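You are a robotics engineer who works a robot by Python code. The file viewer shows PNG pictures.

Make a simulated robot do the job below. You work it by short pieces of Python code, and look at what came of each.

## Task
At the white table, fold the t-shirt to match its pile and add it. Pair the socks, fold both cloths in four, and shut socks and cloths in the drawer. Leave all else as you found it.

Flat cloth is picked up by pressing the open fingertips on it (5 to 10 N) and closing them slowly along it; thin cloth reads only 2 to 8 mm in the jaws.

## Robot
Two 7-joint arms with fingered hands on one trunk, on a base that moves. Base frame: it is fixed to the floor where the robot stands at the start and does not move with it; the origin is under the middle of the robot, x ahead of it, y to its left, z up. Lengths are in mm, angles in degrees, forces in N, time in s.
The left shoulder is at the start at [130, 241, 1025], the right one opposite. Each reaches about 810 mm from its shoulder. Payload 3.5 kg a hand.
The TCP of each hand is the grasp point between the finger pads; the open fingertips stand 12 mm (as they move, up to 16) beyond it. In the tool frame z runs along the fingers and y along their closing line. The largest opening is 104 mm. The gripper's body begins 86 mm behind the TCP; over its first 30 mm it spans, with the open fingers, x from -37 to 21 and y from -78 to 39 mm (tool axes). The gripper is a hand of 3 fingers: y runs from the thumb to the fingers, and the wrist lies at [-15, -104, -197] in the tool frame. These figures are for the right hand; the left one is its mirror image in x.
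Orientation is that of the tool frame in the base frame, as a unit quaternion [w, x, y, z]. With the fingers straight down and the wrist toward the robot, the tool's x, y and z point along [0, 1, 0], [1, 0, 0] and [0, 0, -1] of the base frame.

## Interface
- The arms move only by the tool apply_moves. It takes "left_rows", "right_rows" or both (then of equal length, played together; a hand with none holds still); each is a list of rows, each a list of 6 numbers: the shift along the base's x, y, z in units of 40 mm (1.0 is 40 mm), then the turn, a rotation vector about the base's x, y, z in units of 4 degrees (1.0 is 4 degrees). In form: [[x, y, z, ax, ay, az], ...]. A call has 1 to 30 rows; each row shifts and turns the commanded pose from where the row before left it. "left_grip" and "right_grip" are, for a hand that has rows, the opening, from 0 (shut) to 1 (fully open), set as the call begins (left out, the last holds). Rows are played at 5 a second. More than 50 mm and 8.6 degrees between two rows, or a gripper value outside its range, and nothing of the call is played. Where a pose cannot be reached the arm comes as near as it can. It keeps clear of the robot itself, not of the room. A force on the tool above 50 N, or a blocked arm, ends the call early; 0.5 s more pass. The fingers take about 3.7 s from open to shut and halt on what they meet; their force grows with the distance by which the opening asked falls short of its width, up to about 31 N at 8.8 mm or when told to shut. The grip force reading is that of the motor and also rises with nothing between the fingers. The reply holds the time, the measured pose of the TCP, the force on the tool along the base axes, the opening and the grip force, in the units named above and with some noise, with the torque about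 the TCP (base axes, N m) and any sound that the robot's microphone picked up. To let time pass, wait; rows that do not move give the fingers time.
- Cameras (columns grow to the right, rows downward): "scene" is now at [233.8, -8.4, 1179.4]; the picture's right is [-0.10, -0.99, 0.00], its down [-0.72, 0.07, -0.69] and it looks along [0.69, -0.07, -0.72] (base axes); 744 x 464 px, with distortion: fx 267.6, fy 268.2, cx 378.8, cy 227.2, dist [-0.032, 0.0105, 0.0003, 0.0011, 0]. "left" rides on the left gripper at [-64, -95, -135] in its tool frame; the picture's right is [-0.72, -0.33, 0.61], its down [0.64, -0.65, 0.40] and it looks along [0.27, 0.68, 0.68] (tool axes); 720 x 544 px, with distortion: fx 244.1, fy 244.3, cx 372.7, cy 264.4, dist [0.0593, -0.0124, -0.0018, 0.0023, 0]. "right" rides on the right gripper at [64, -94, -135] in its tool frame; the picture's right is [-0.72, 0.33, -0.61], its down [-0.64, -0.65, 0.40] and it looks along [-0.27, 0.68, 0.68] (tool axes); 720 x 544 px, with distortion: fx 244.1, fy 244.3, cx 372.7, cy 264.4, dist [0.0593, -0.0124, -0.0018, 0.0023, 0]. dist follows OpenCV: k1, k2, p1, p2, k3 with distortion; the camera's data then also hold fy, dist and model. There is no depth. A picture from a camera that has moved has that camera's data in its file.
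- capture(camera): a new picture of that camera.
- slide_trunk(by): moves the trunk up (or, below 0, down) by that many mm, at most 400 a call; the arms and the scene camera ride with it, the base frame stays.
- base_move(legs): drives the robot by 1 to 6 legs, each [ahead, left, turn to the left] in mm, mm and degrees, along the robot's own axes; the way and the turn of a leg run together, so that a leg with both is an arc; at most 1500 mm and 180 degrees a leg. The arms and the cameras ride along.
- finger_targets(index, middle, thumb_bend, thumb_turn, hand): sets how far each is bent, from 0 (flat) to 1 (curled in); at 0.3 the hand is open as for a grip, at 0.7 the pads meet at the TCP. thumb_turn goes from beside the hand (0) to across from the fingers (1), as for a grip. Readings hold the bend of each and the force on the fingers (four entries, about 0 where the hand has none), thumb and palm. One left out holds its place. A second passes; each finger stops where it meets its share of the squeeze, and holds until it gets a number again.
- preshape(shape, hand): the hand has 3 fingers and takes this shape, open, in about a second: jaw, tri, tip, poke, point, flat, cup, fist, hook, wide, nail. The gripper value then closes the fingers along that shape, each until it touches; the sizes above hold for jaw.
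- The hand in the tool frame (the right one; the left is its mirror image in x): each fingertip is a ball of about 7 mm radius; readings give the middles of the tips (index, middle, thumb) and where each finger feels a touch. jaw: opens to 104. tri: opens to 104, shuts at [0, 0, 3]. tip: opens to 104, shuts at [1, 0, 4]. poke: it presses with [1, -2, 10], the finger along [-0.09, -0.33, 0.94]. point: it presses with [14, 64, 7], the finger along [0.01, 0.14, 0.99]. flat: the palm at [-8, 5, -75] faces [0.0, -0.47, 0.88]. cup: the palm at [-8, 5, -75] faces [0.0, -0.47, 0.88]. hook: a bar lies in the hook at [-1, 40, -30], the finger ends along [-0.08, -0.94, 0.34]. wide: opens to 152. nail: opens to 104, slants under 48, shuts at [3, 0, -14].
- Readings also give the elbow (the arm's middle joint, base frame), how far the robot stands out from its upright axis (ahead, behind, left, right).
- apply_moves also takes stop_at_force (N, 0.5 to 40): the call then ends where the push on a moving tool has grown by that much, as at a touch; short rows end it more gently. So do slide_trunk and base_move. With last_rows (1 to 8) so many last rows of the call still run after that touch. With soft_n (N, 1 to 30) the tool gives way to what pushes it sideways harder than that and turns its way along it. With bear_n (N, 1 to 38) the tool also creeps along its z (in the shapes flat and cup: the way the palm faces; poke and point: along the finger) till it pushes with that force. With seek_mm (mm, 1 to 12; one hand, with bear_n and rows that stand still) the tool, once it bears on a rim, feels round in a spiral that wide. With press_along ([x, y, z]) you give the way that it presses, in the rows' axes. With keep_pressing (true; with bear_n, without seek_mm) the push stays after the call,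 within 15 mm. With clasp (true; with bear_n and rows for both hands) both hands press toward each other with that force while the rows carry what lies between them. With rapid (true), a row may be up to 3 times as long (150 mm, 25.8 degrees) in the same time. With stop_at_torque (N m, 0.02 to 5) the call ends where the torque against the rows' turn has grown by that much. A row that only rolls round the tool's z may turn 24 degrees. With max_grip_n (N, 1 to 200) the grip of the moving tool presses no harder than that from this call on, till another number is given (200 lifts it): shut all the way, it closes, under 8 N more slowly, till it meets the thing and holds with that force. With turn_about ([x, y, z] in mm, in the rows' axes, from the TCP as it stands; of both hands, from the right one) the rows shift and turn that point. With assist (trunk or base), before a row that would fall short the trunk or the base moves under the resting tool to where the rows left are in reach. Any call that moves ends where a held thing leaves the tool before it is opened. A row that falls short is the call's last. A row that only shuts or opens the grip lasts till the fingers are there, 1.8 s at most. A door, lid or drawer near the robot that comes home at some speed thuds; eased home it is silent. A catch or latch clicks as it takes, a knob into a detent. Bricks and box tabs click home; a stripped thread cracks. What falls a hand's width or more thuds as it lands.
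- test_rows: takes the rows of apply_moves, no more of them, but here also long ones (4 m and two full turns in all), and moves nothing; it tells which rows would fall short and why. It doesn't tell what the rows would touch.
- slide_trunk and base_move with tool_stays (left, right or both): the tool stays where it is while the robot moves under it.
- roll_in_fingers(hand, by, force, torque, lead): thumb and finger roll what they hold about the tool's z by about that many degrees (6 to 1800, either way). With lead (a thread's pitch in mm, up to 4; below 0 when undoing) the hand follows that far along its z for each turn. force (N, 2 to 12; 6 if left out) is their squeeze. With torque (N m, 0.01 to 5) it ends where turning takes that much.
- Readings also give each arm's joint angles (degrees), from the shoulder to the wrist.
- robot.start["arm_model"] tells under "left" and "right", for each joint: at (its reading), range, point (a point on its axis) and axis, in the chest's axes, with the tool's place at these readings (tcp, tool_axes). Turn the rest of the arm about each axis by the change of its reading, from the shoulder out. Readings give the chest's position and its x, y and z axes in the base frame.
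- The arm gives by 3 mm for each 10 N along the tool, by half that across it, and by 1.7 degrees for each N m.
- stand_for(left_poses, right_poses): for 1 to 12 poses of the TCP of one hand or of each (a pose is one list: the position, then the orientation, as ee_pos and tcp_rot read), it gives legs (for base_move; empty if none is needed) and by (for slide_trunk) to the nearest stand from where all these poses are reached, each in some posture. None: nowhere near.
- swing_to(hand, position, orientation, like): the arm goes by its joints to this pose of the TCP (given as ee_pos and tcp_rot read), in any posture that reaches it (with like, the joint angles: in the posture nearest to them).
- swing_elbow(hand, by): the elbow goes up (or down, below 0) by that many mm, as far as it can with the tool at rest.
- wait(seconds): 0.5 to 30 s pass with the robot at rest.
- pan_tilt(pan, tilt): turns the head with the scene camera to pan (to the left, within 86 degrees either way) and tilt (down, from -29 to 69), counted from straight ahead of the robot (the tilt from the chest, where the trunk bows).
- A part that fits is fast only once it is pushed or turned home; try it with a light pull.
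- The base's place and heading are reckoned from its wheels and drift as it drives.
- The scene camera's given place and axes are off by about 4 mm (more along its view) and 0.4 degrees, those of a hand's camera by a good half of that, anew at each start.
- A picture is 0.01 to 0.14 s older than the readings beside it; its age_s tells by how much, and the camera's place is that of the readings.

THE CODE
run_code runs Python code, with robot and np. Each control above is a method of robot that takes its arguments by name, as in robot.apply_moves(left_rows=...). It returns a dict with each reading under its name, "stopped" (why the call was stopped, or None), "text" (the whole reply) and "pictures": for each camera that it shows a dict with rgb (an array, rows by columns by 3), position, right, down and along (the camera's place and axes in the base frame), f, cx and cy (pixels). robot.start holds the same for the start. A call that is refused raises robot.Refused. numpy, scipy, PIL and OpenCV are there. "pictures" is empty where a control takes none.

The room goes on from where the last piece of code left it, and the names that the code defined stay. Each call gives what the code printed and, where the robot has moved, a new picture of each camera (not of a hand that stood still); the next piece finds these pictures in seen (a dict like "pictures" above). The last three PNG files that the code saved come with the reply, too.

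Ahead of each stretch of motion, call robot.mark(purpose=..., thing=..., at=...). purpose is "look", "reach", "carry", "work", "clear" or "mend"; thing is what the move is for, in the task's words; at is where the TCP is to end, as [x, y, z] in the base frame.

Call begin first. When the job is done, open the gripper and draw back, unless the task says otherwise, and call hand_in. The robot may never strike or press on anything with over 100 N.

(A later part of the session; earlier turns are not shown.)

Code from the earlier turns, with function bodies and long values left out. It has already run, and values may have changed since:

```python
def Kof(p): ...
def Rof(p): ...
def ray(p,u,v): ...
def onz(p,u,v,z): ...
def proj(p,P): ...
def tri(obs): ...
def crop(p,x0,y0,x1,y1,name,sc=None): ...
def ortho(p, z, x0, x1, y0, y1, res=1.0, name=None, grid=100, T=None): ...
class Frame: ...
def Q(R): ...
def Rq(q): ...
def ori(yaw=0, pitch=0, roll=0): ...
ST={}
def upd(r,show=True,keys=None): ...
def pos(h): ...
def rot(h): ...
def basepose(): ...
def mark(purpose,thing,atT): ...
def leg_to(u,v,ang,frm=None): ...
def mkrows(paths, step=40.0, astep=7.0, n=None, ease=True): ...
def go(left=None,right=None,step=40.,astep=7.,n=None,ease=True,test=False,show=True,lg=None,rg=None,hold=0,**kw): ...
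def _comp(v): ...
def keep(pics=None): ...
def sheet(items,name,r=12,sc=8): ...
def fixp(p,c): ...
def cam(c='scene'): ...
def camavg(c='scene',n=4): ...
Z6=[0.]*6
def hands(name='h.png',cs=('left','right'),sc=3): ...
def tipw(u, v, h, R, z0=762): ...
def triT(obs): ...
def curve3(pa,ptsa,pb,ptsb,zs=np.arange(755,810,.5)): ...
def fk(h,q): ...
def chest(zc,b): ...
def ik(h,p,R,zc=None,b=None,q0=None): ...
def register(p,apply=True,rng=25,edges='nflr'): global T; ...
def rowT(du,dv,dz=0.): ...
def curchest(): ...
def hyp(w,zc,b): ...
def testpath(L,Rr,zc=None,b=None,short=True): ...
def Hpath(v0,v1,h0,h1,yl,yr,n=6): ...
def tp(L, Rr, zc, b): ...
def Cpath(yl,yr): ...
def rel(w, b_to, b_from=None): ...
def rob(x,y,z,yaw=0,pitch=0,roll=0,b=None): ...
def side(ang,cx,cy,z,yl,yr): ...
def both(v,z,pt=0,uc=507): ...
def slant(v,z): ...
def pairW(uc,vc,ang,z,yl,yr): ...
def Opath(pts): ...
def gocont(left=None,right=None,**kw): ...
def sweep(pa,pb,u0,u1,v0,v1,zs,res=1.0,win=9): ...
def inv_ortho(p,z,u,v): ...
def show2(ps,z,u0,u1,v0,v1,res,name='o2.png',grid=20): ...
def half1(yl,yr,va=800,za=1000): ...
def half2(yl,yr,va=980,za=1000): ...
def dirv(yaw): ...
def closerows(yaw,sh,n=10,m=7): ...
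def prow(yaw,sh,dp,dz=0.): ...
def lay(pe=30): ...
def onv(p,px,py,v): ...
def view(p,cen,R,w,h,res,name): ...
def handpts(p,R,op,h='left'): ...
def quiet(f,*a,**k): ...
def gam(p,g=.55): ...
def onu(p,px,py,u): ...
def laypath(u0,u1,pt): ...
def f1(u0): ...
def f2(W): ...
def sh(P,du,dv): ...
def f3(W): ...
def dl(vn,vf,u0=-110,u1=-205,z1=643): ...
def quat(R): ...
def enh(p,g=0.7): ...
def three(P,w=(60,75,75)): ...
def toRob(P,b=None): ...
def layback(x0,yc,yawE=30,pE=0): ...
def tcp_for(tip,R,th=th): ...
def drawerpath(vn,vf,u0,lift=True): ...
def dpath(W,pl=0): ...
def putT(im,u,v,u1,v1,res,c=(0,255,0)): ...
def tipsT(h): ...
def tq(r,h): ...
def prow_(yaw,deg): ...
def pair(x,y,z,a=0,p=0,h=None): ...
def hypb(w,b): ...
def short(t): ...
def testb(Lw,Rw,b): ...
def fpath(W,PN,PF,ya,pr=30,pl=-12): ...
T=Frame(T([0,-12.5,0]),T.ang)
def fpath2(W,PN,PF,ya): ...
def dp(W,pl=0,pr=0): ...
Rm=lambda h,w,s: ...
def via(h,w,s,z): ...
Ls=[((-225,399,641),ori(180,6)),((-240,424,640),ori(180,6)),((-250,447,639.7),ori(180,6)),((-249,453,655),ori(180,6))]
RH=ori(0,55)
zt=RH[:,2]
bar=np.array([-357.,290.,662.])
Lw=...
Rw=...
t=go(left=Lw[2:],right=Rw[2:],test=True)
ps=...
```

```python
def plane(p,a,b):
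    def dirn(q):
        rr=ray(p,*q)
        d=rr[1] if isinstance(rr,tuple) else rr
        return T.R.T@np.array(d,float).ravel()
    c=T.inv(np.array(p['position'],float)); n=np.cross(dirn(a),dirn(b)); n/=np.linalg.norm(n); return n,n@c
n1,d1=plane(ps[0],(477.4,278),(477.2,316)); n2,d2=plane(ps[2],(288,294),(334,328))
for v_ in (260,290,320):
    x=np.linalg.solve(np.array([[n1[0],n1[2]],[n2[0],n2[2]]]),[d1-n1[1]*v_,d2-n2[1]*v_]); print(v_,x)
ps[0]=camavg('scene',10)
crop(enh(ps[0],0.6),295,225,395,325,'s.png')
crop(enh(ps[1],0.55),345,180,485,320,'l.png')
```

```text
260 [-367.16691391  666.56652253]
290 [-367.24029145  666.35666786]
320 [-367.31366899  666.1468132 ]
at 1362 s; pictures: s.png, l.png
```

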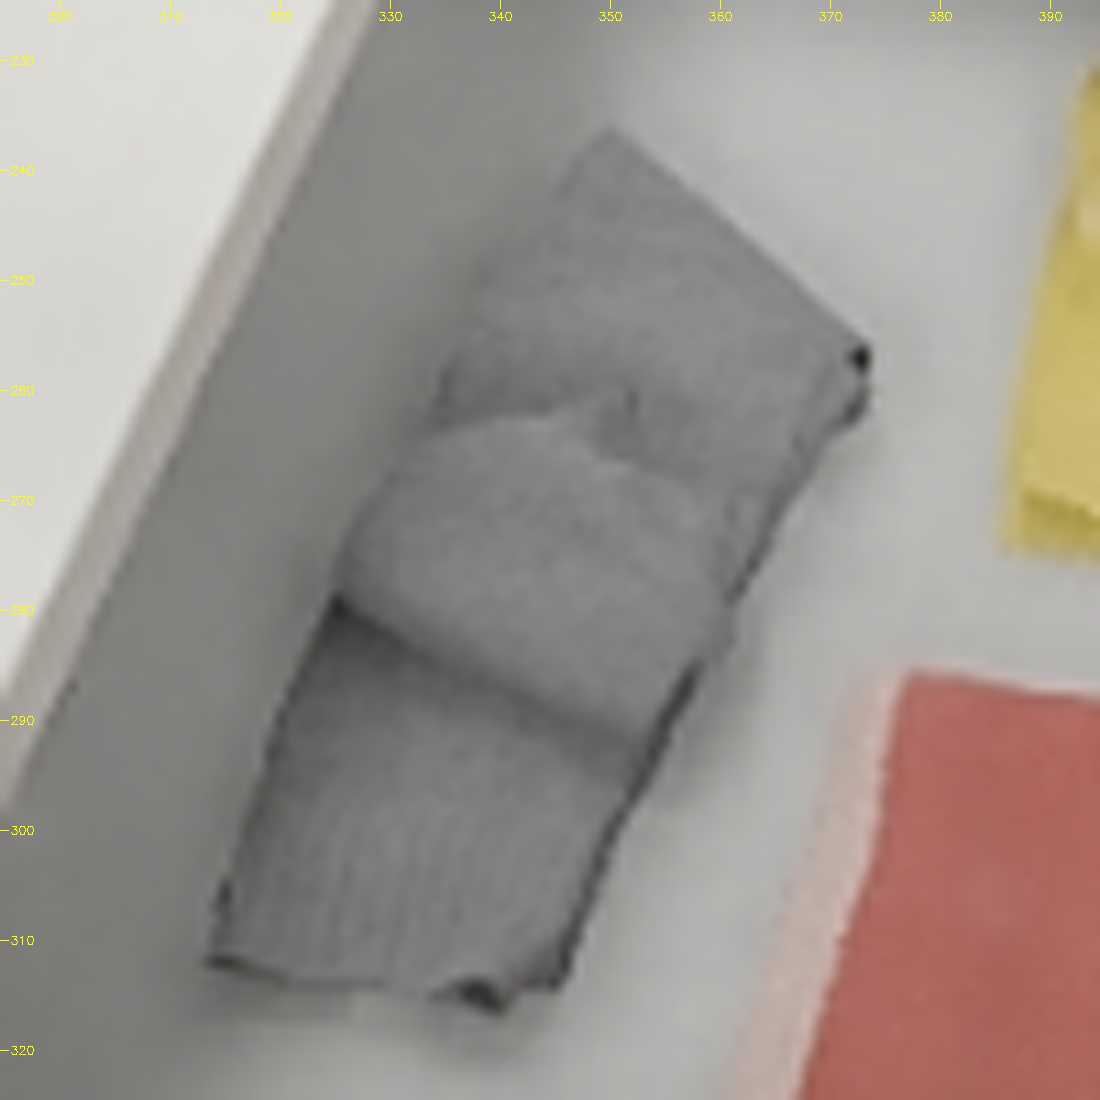

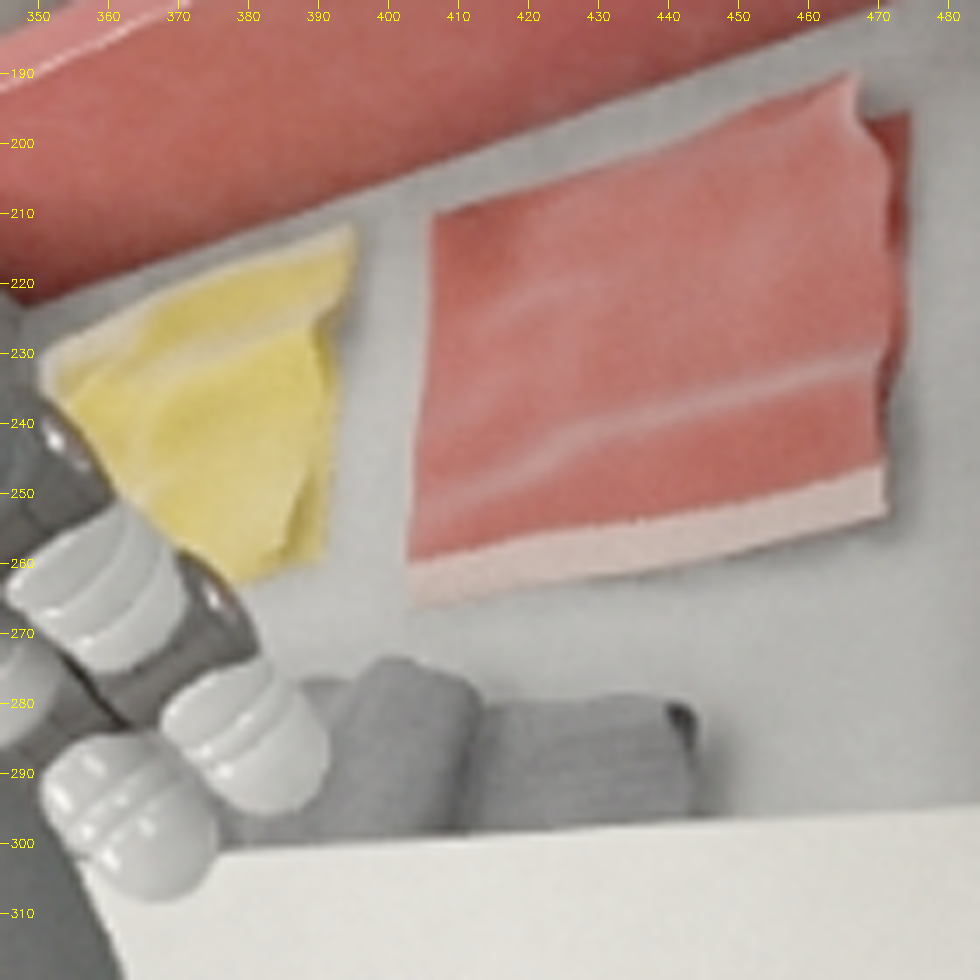

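```python
bar=np.array([-364.,286.,664.]); G_=bar+zt*4
print(testpath(None,[(G_,RH),(G_+[110,0,0],RH),(G_+[220,0,0],RH),(G_+[332,0,0],RH),(G_+[325,0,0]-zt*60,RH)]))
t=go(right=[(G_,RH),(G_+[330,0,0],RH)],test=True)
if 'every row is in reach' in t['text']:
    mark('reach','drawer',G_)
    r=go(right=[(G_,RH)],step=12,stop_at_force=8,show=False); print(r['stopped'],pos('right'),r['right_force'])
    if not r['stopped']:
        r=robot.apply_moves(right_rows=[Z6]*8,right_grip=0,max_grip_n=25,soft_n=5); upd(r); print(r['right_fingertips'],r.get('right_finger forces'))
        ps=[camavg('scene',2),ps[1],camavg('right',2)]
        crop(enh(ps[2],0.8),280,220,440,380,'r.png')
```

```text
every row is in reach
TEST 12 every row is in reach
right fingertips at the last pose, as now bent (base frame): [[539.0, -222.0, 681.0], [545.0, -238.0, 682.0], [511.0, -237.0, 638.0]]
None [-360.69838577  286.51650222  661.5       ] [-0.1, 0.0, -0.9]
t 1367.9 stopped: None
  left T [ 60.3 468.9 894.8] F [-1.5, 0.5, -1.3] gap 31.0 gf 0.1 elb [ 304.  753. 1064.] q [75.2, 82.8, -56.8, 135.2, 102.2, -60.2, -19.3]
  right T [-359.3  286.8  658. ] F [0.5, 2.6, -7.2] gap 1.4 gf 25.6 elb [-598.  504.  841.] q [30.6, 33.8, -26.6, 50.8, 140.1, -83.3, -119.9]
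  > left_mean force: [-1.38, 0.38, -1.13]
  > right_mean force: [1.77, 1.07, -2.7]
  > right_touch: [[4.0, 3.1, -3.8], [-8.1, 2.1, -4.3], [0.3, -4.0, -5.4]]
  > right joints allow a turn about the tool's z of: [100.0, -70.0]
[[3.9, 3.4, 2.3], [-10.6, 1.8, 2.3], [0.7, -6.2, 1.7]] [12.5, 4.6, 0.2, 0.1, 24.7, 0.0]
at 1368 s; pictures: scene, right, r.png
```

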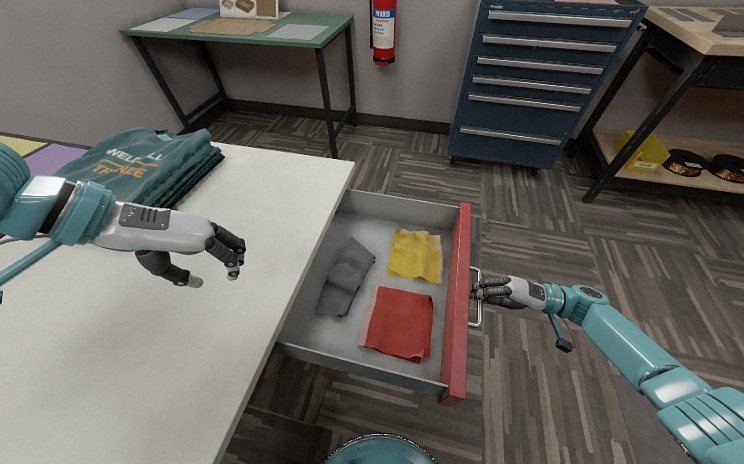

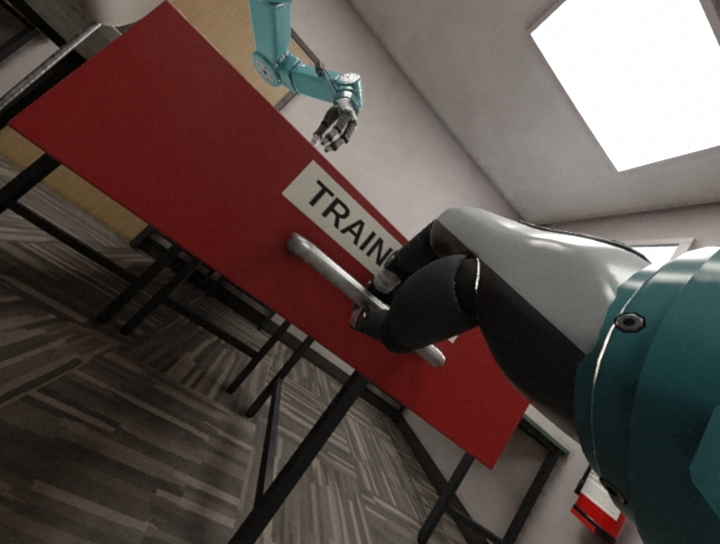

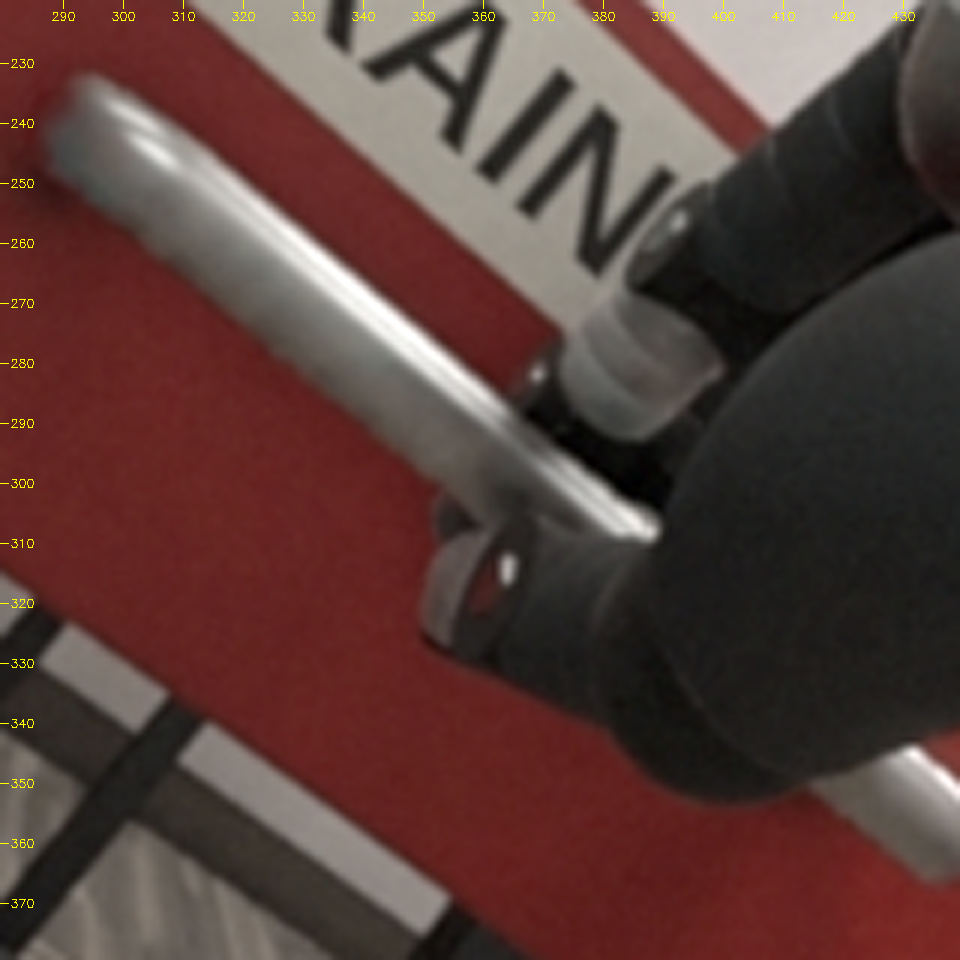

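```python
mark('work','drawer',(-33,286,658))
n=22; s_=np.linspace(0,1,n+1); s_=0.35*s_+0.65*(3*s_**2-2*s_**3); dd=np.diff(s_)*295
r=robot.apply_moves(right_rows=[rowT(d,0,-1.0 if i<2 else 0) for i,d in enumerate(dd)],soft_n=10); upd(r); print(r['right_fingertips'])
ps=[camavg('scene',3),ps[1],camavg('right',2)]
crop(enh(ps[0],0.8),230,150,470,390,'s.png')
```

```text
t 1372.7 stopped: None
  left T [ 60.6 468.9 894.5] F [-1.6, 0.8, -1.0] gap 31.0 gf 0.0 elb [ 304.  753. 1064.] q [75.1, 82.7, -56.8, 135.2, 102.1, -60.2, -19.3]
  right T [-66.6 285.1 657.1] F [-2.0, -1.1, -4.5] gap 0.0 gf 25.3 elb [-414.  474.  830.] q [43.4, -0.1, -30.8, 37.7, 124.4, -61.2, -121.0]
  > right_touch: [[7.1, 6.0, -12.6], -, [0.8, -4.5, -5.4]]
  > right joints allow a turn about the tool's z of: [90.0, -10.0]
[[6.8, 0.9, 2.1], [-11.3, -2.6, 0.8], [0.7, -6.2, 1.7]]
at 1373 s; pictures: scene, right, s.png
```

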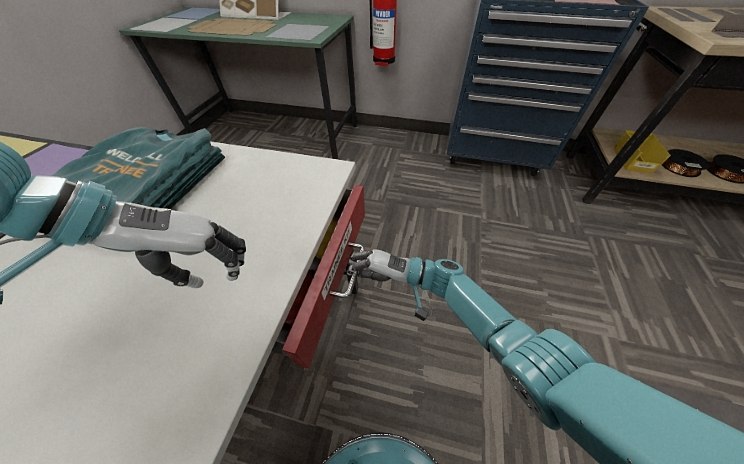

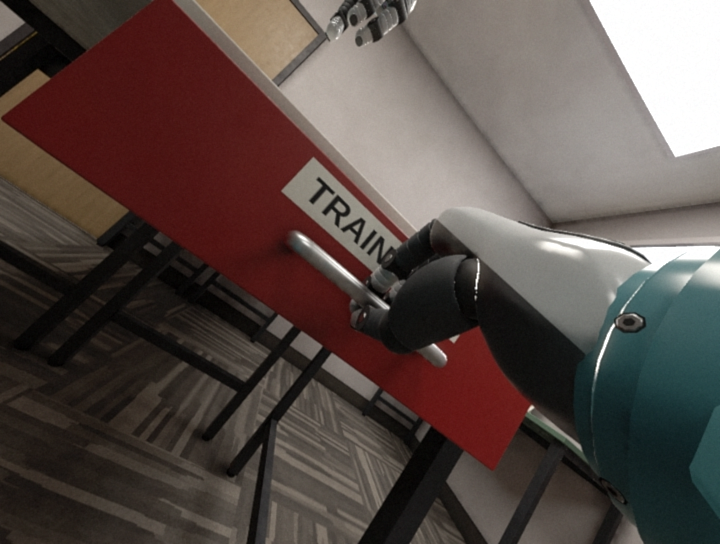

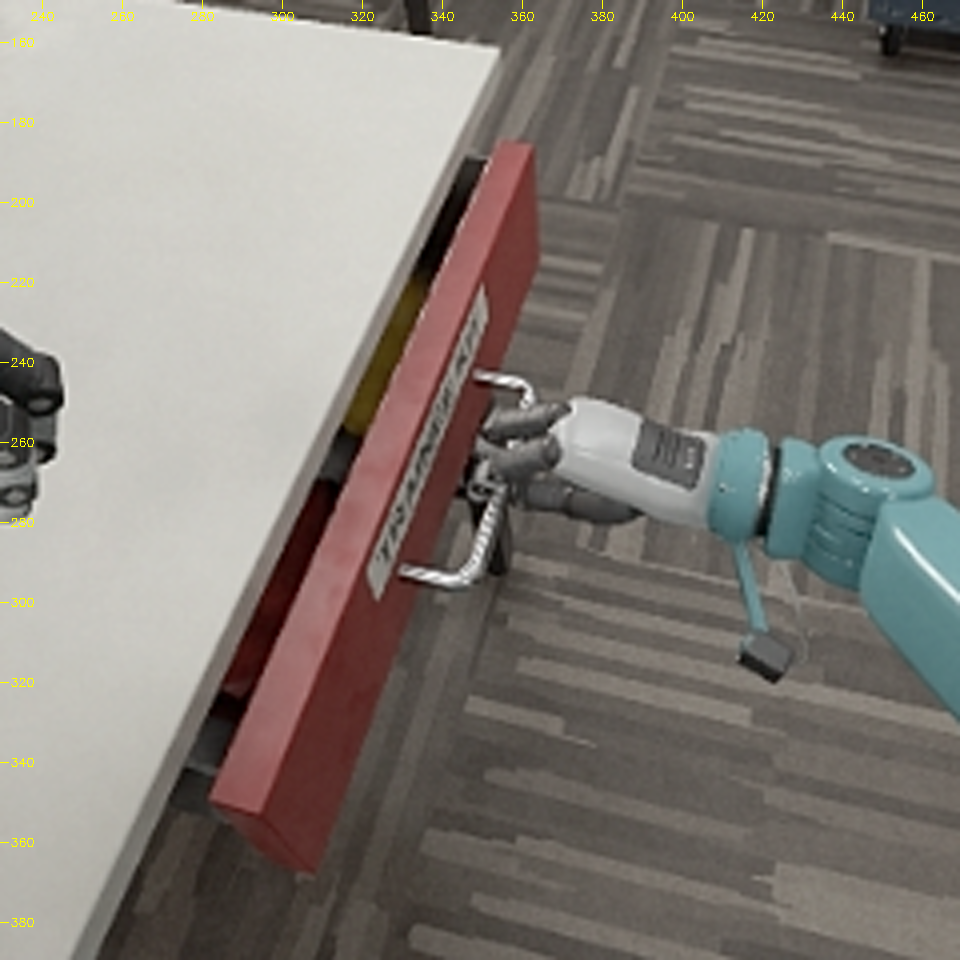

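```python
rows=[rowT(4.5,0)]*6+[rowT(2.5,0)]*9
print(robot.test_rows(right_rows=rows)['text'])
r=robot.apply_moves(right_rows=rows,stop_at_force=9); upd(r); print(r['right_fingertips'])
ps=[camavg('scene',3),ps[1],camavg('right',2)]
crop(enh(ps[0],0.8),230,150,470,390,'s.png')
```

```text
every row is in reach
right fingertips at the last pose, as now bent (base frame): [[538.0, -223.0, 659.0], [541.0, -240.0, 657.0], [535.0, -230.0, 654.0]]
t 1376.3 stopped: stopped in row 15 (right hand): the force on the tool changed by as much as was asked; the commanded pose now lies on the row's line, as far along as the tool got
  left T [ 60.8 468.7 894.8] F [-1.6, 0.6, -1.5] gap 31.0 gf 0.0 elb [ 304.  753. 1065.] q [75.1, 82.7, -56.9, 135.2, 102.1, -60.1, -19.3]
  right T [-23.5 285.7 656.7] F [-1.4, -2.7, -13.9] gap 0.0 gf 25.2 elb [-360.  450.  867.] q [53.6, -8.2, -40.6, 16.0, 138.9, -62.7, -132.3]
  > right_touch: [-, -, [0.2, -4.8, -5.8]]
  > right joints allow a turn about the tool's z of: [90.0, 0.0]
  > heard: thud
  > stopped in row 15 (right hand): the force on the tool changed by as much as was asked; the commanded pose now lies on the row's line, as far along as the tool got
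[[6.8, 0.9, 2.1], [-11.3, -2.6, 0.8], [-1.4, -6.1, 0.6]]
at 1376 s; pictures: scene, right, s.png
```

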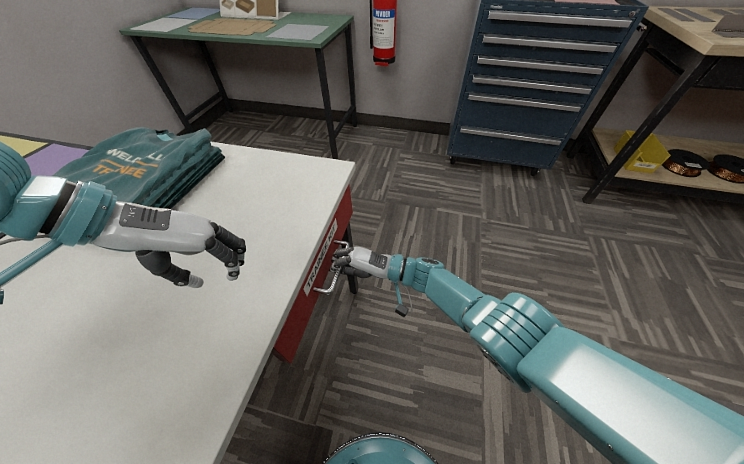

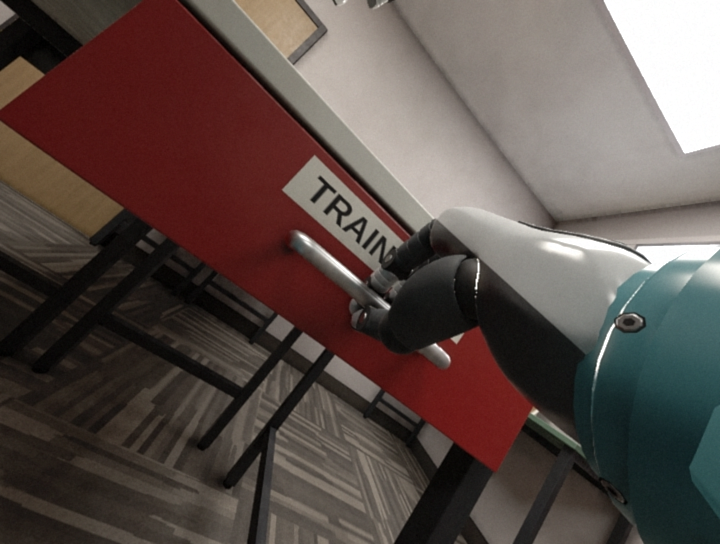

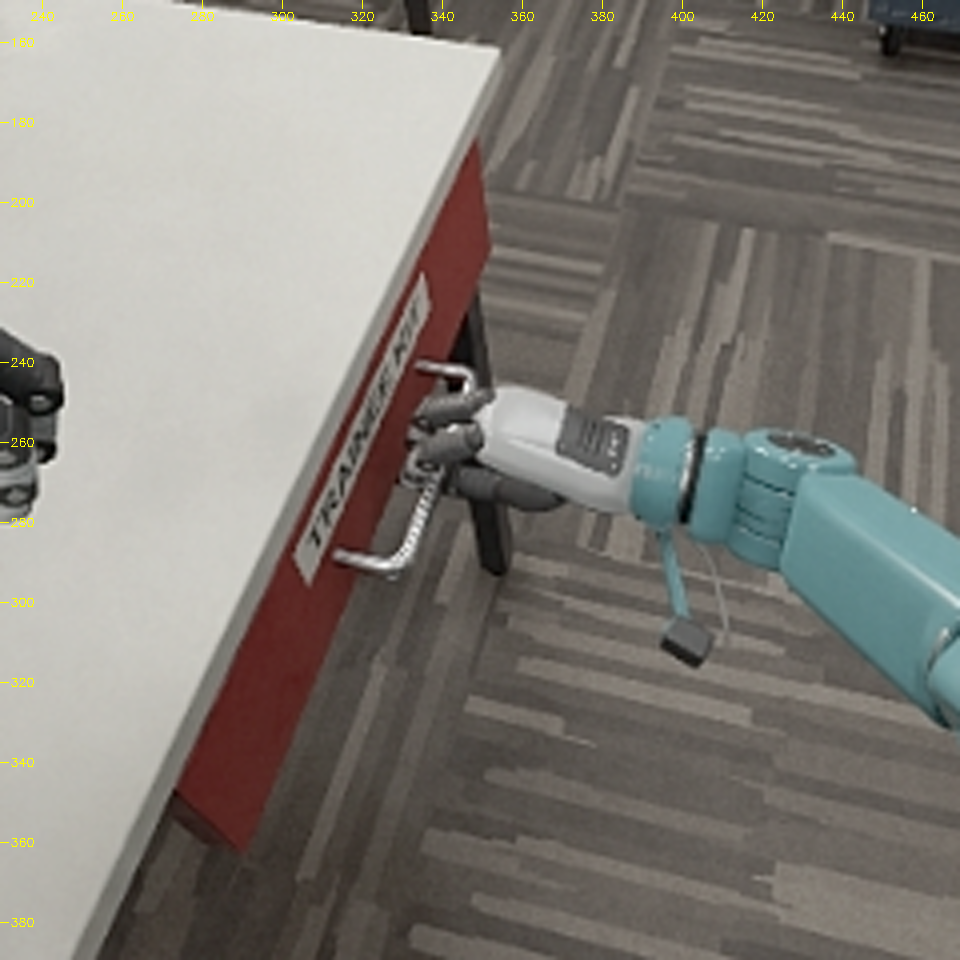

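```python
p0=pos('right').copy(); R_=rot('right')
mark('clear','drawer',(-215,330,790))
r=robot.apply_moves(right_rows=[rowT(-1,0,0.3)]*2+[Z6]*4,right_grip=0.36); upd(r); print(r['right_fingertips'])
p0=pos('right').copy()
Rw=[(p0-zt*30,RH),(p0-zt*75,RH),((-160,305,750),ori(-2,45)),((-215,330,790),ori(-5,35))]
t=go(right=Rw,test=True)
if 'every row is in reach' in t['text'] and r['right_finger_gap']>30:
    r=go(right=Rw[:1],step=10,show=False,stop_at_force=8); print(r['stopped'],r['right_force'])
    if not r['stopped']:
        r=go(right=Rw[1:],step=28,astep=5)
ps=[camavg('scene',8),camavg('left',3),camavg('right',3)]
crop(enh(ps[0],0.8),230,150,470,390,'s.png')
```

```text
t 1377.5 stopped: None
  left T [ 60.4 469.4 894.4] F [-1.4, 0.4, -1.6] gap 31.0 gf 0.0 elb [ 304.  753. 1065.] q [75.0, 82.7, -56.9, 135.1, 102.0, -60.1, -19.3]
  right T [-24.7 285.9 660.1] F [0.0, 0.4, -0.6] gap 37.1 gf 0.0 elb [-372.  454.  859.] q [51.7, -6.2, -41.4, 22.0, 138.1, -60.3, -129.6]
  > left_mean force: [-1.55, 0.33, -1.41]
  > right_mean force: [0.07, -0.27, -0.9]
  > right joints allow a turn about the tool's z of: [90.0, 0.0]
[[6.0, 25.3, 3.5], [-10.9, 26.1, 3.6], [-0.3, -26.9, 2.8]]
TEST 8 every row is in reach
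right fingertips at the last pose, as now bent (base frame): [[355.0, -236.0, 801.0], [360.0, -252.0, 802.0], [314.0, -251.0, 772.0]]
None [0.4, -0.5, 0.5]
t 1381.5 stopped: None
  left T [ 60.4 469.4 894.7] F [-1.7, 0.3, -1.5] gap 31.0 gf 0.1 elb [ 304.  753. 1065.] q [75.1, 82.7, -56.9, 135.2, 102.1, -60.1, -19.3]
  right T [-214.8  330.   789.9] F [0.6, -1.5, -0.1] gap 36.7 gf 0.0 elb [-664.  445.  952.] q [59.1, 56.2, -73.8, 115.0, 115.5, -15.5, -60.1]
  > right joints allow a turn about the tool's z of: [0.0, -260.0]
at 1382 s; pictures: scene, right, s.png
```

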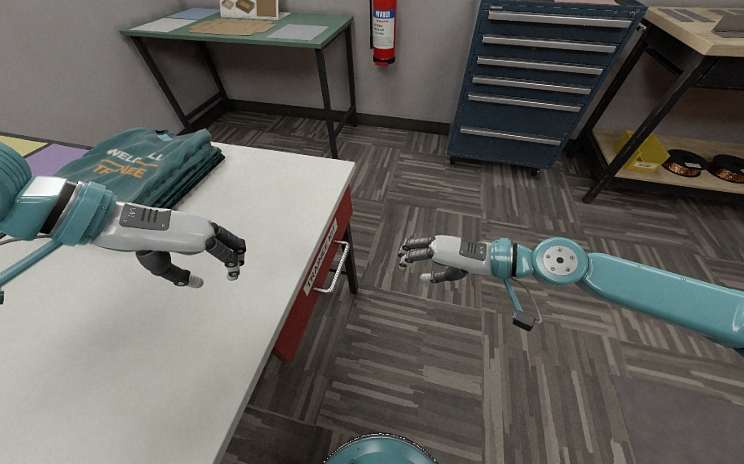

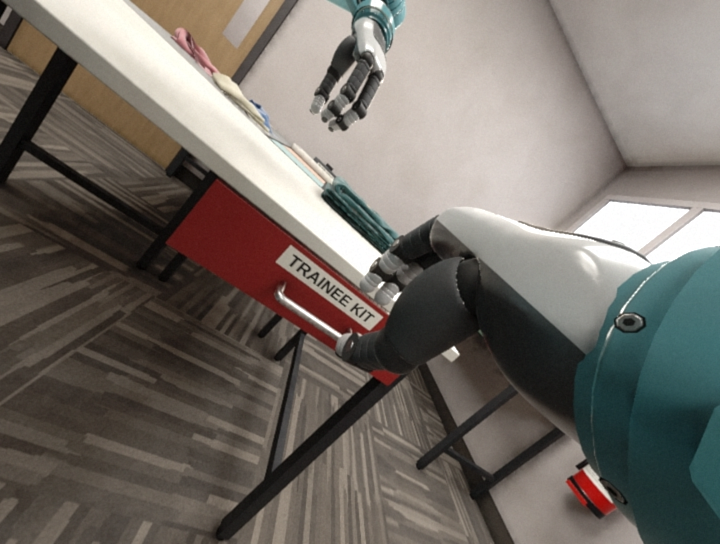

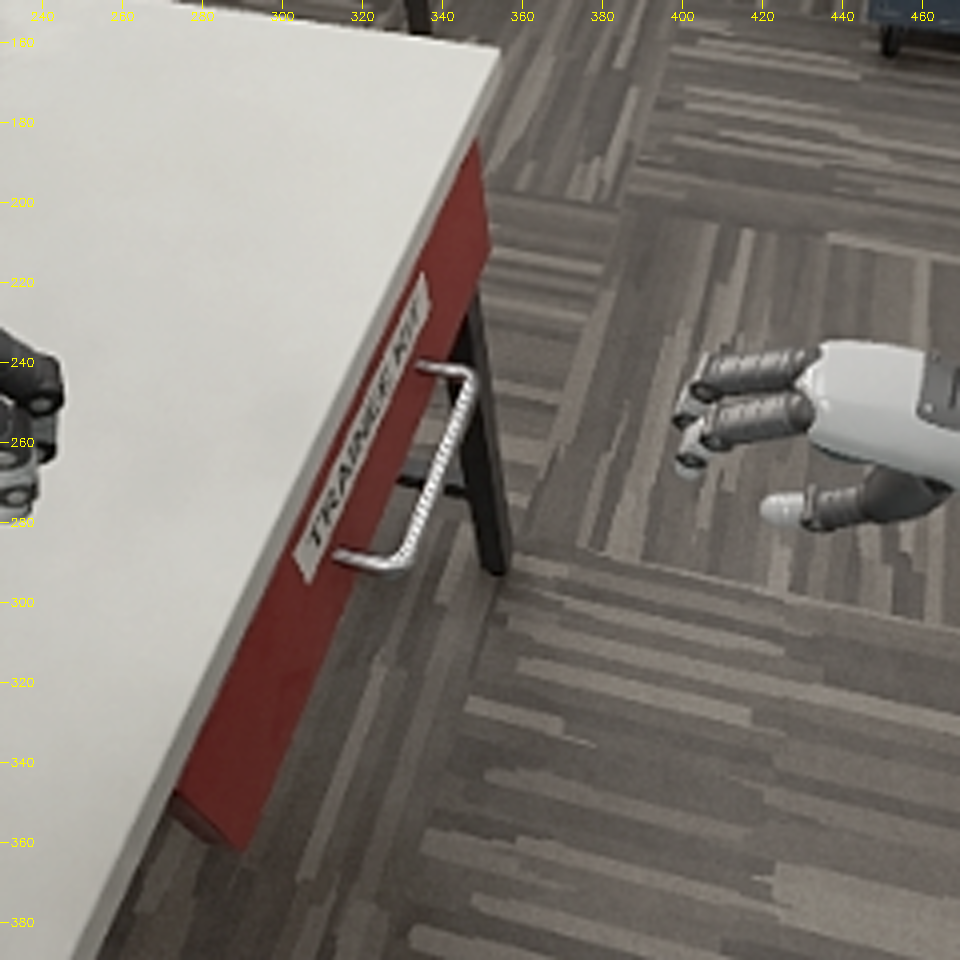

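```python
crop(enh(ps[2],0.7),150,165,310,325,'r.png')
crop(enh(ps[0],0.75),10,110,240,260,'s.png')
print('lower-left corner',triT([(ps[0],290.5,362),(ps[2],166.5,241.5)]))
print('label lower-left',triT([(ps[0],306,295.5),(ps[2],275.5,262.5)]))
print('label upper-left',triT([(ps[0],303,287),(ps[2],290.5,245.5)]))
register(ps[0],apply=False)
print(ST['left_finger_gap'],ST['right_finger_gap'])
```

```text
lower-left corner (array([2.000e-01, 5.054e+02, 6.201e+02]), [1.6, 1.6])
label lower-left (array([  0.8, 383.6, 686.3]), [1.5, 1.5])
label upper-left (array([-4.00e-01,  3.83e+02,  7.23e+02]), [0.4, 0.4])
reg [-1.1   2.55 -0.08] {'n': (26, -0.0), 'f': (0, 0.0), 'l': (0, 0.0), 'r': (20, 0.0)}
31.0 36.7
at 1382 s; pictures: r.png, s.png
```

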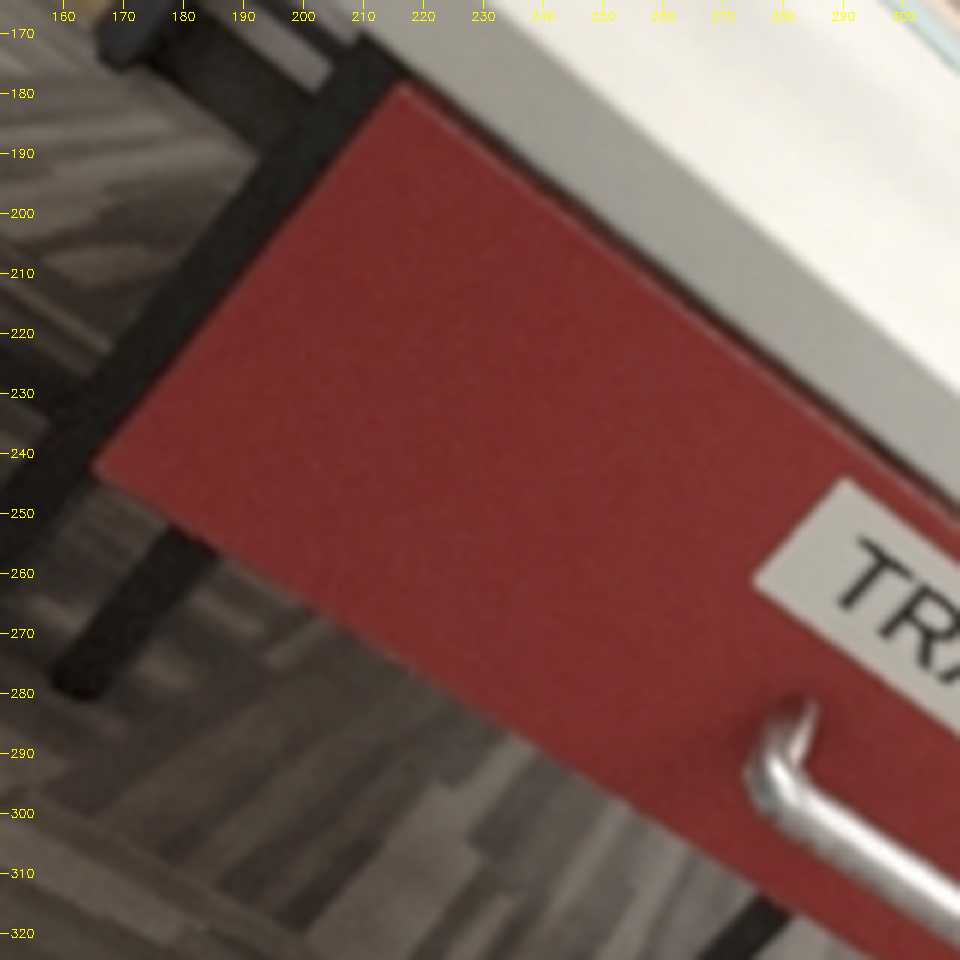

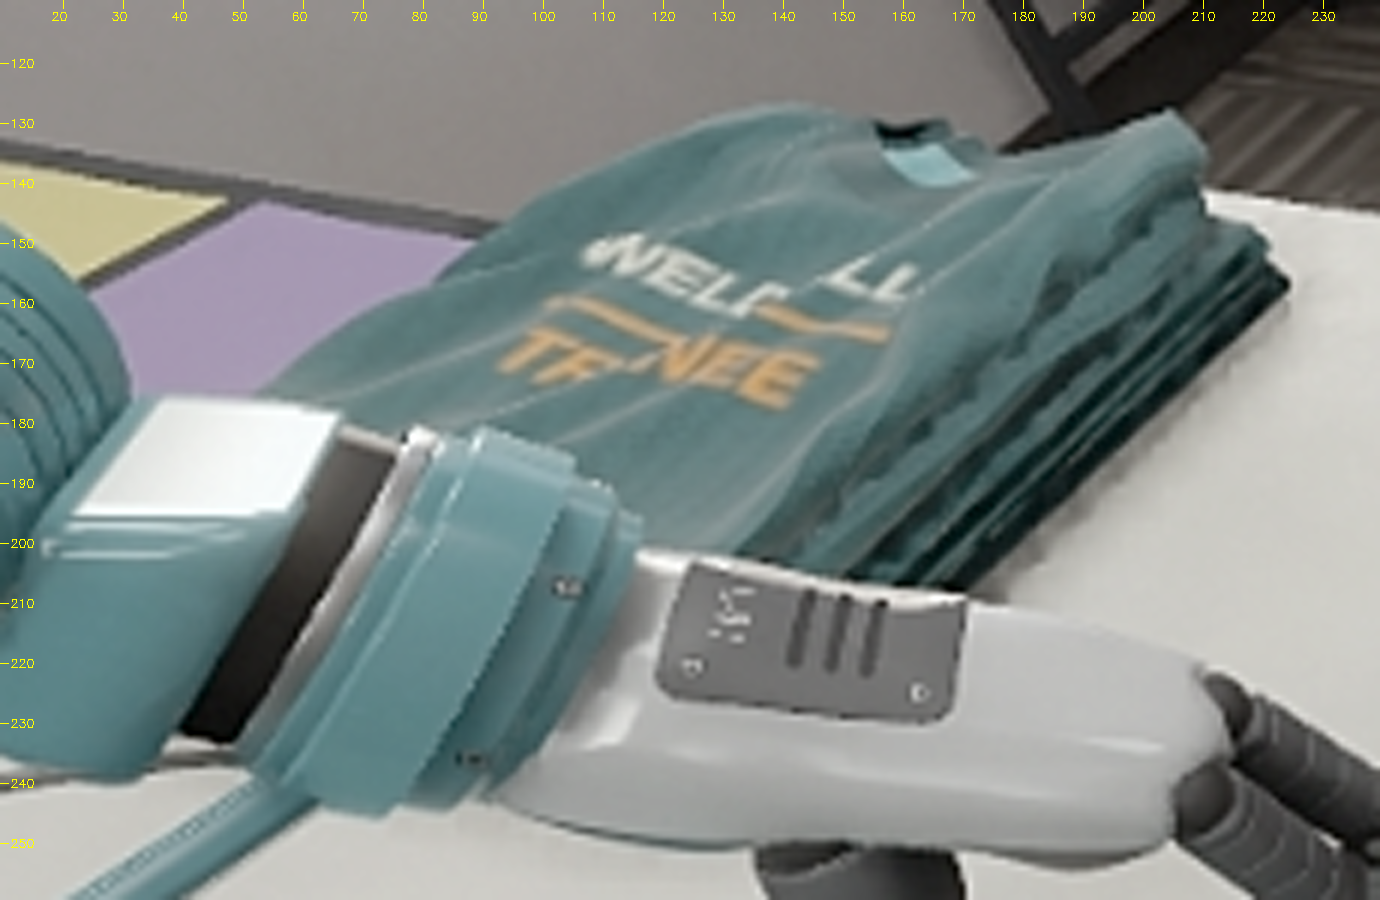

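Request:
hand_in()

```text
Handed in.
```

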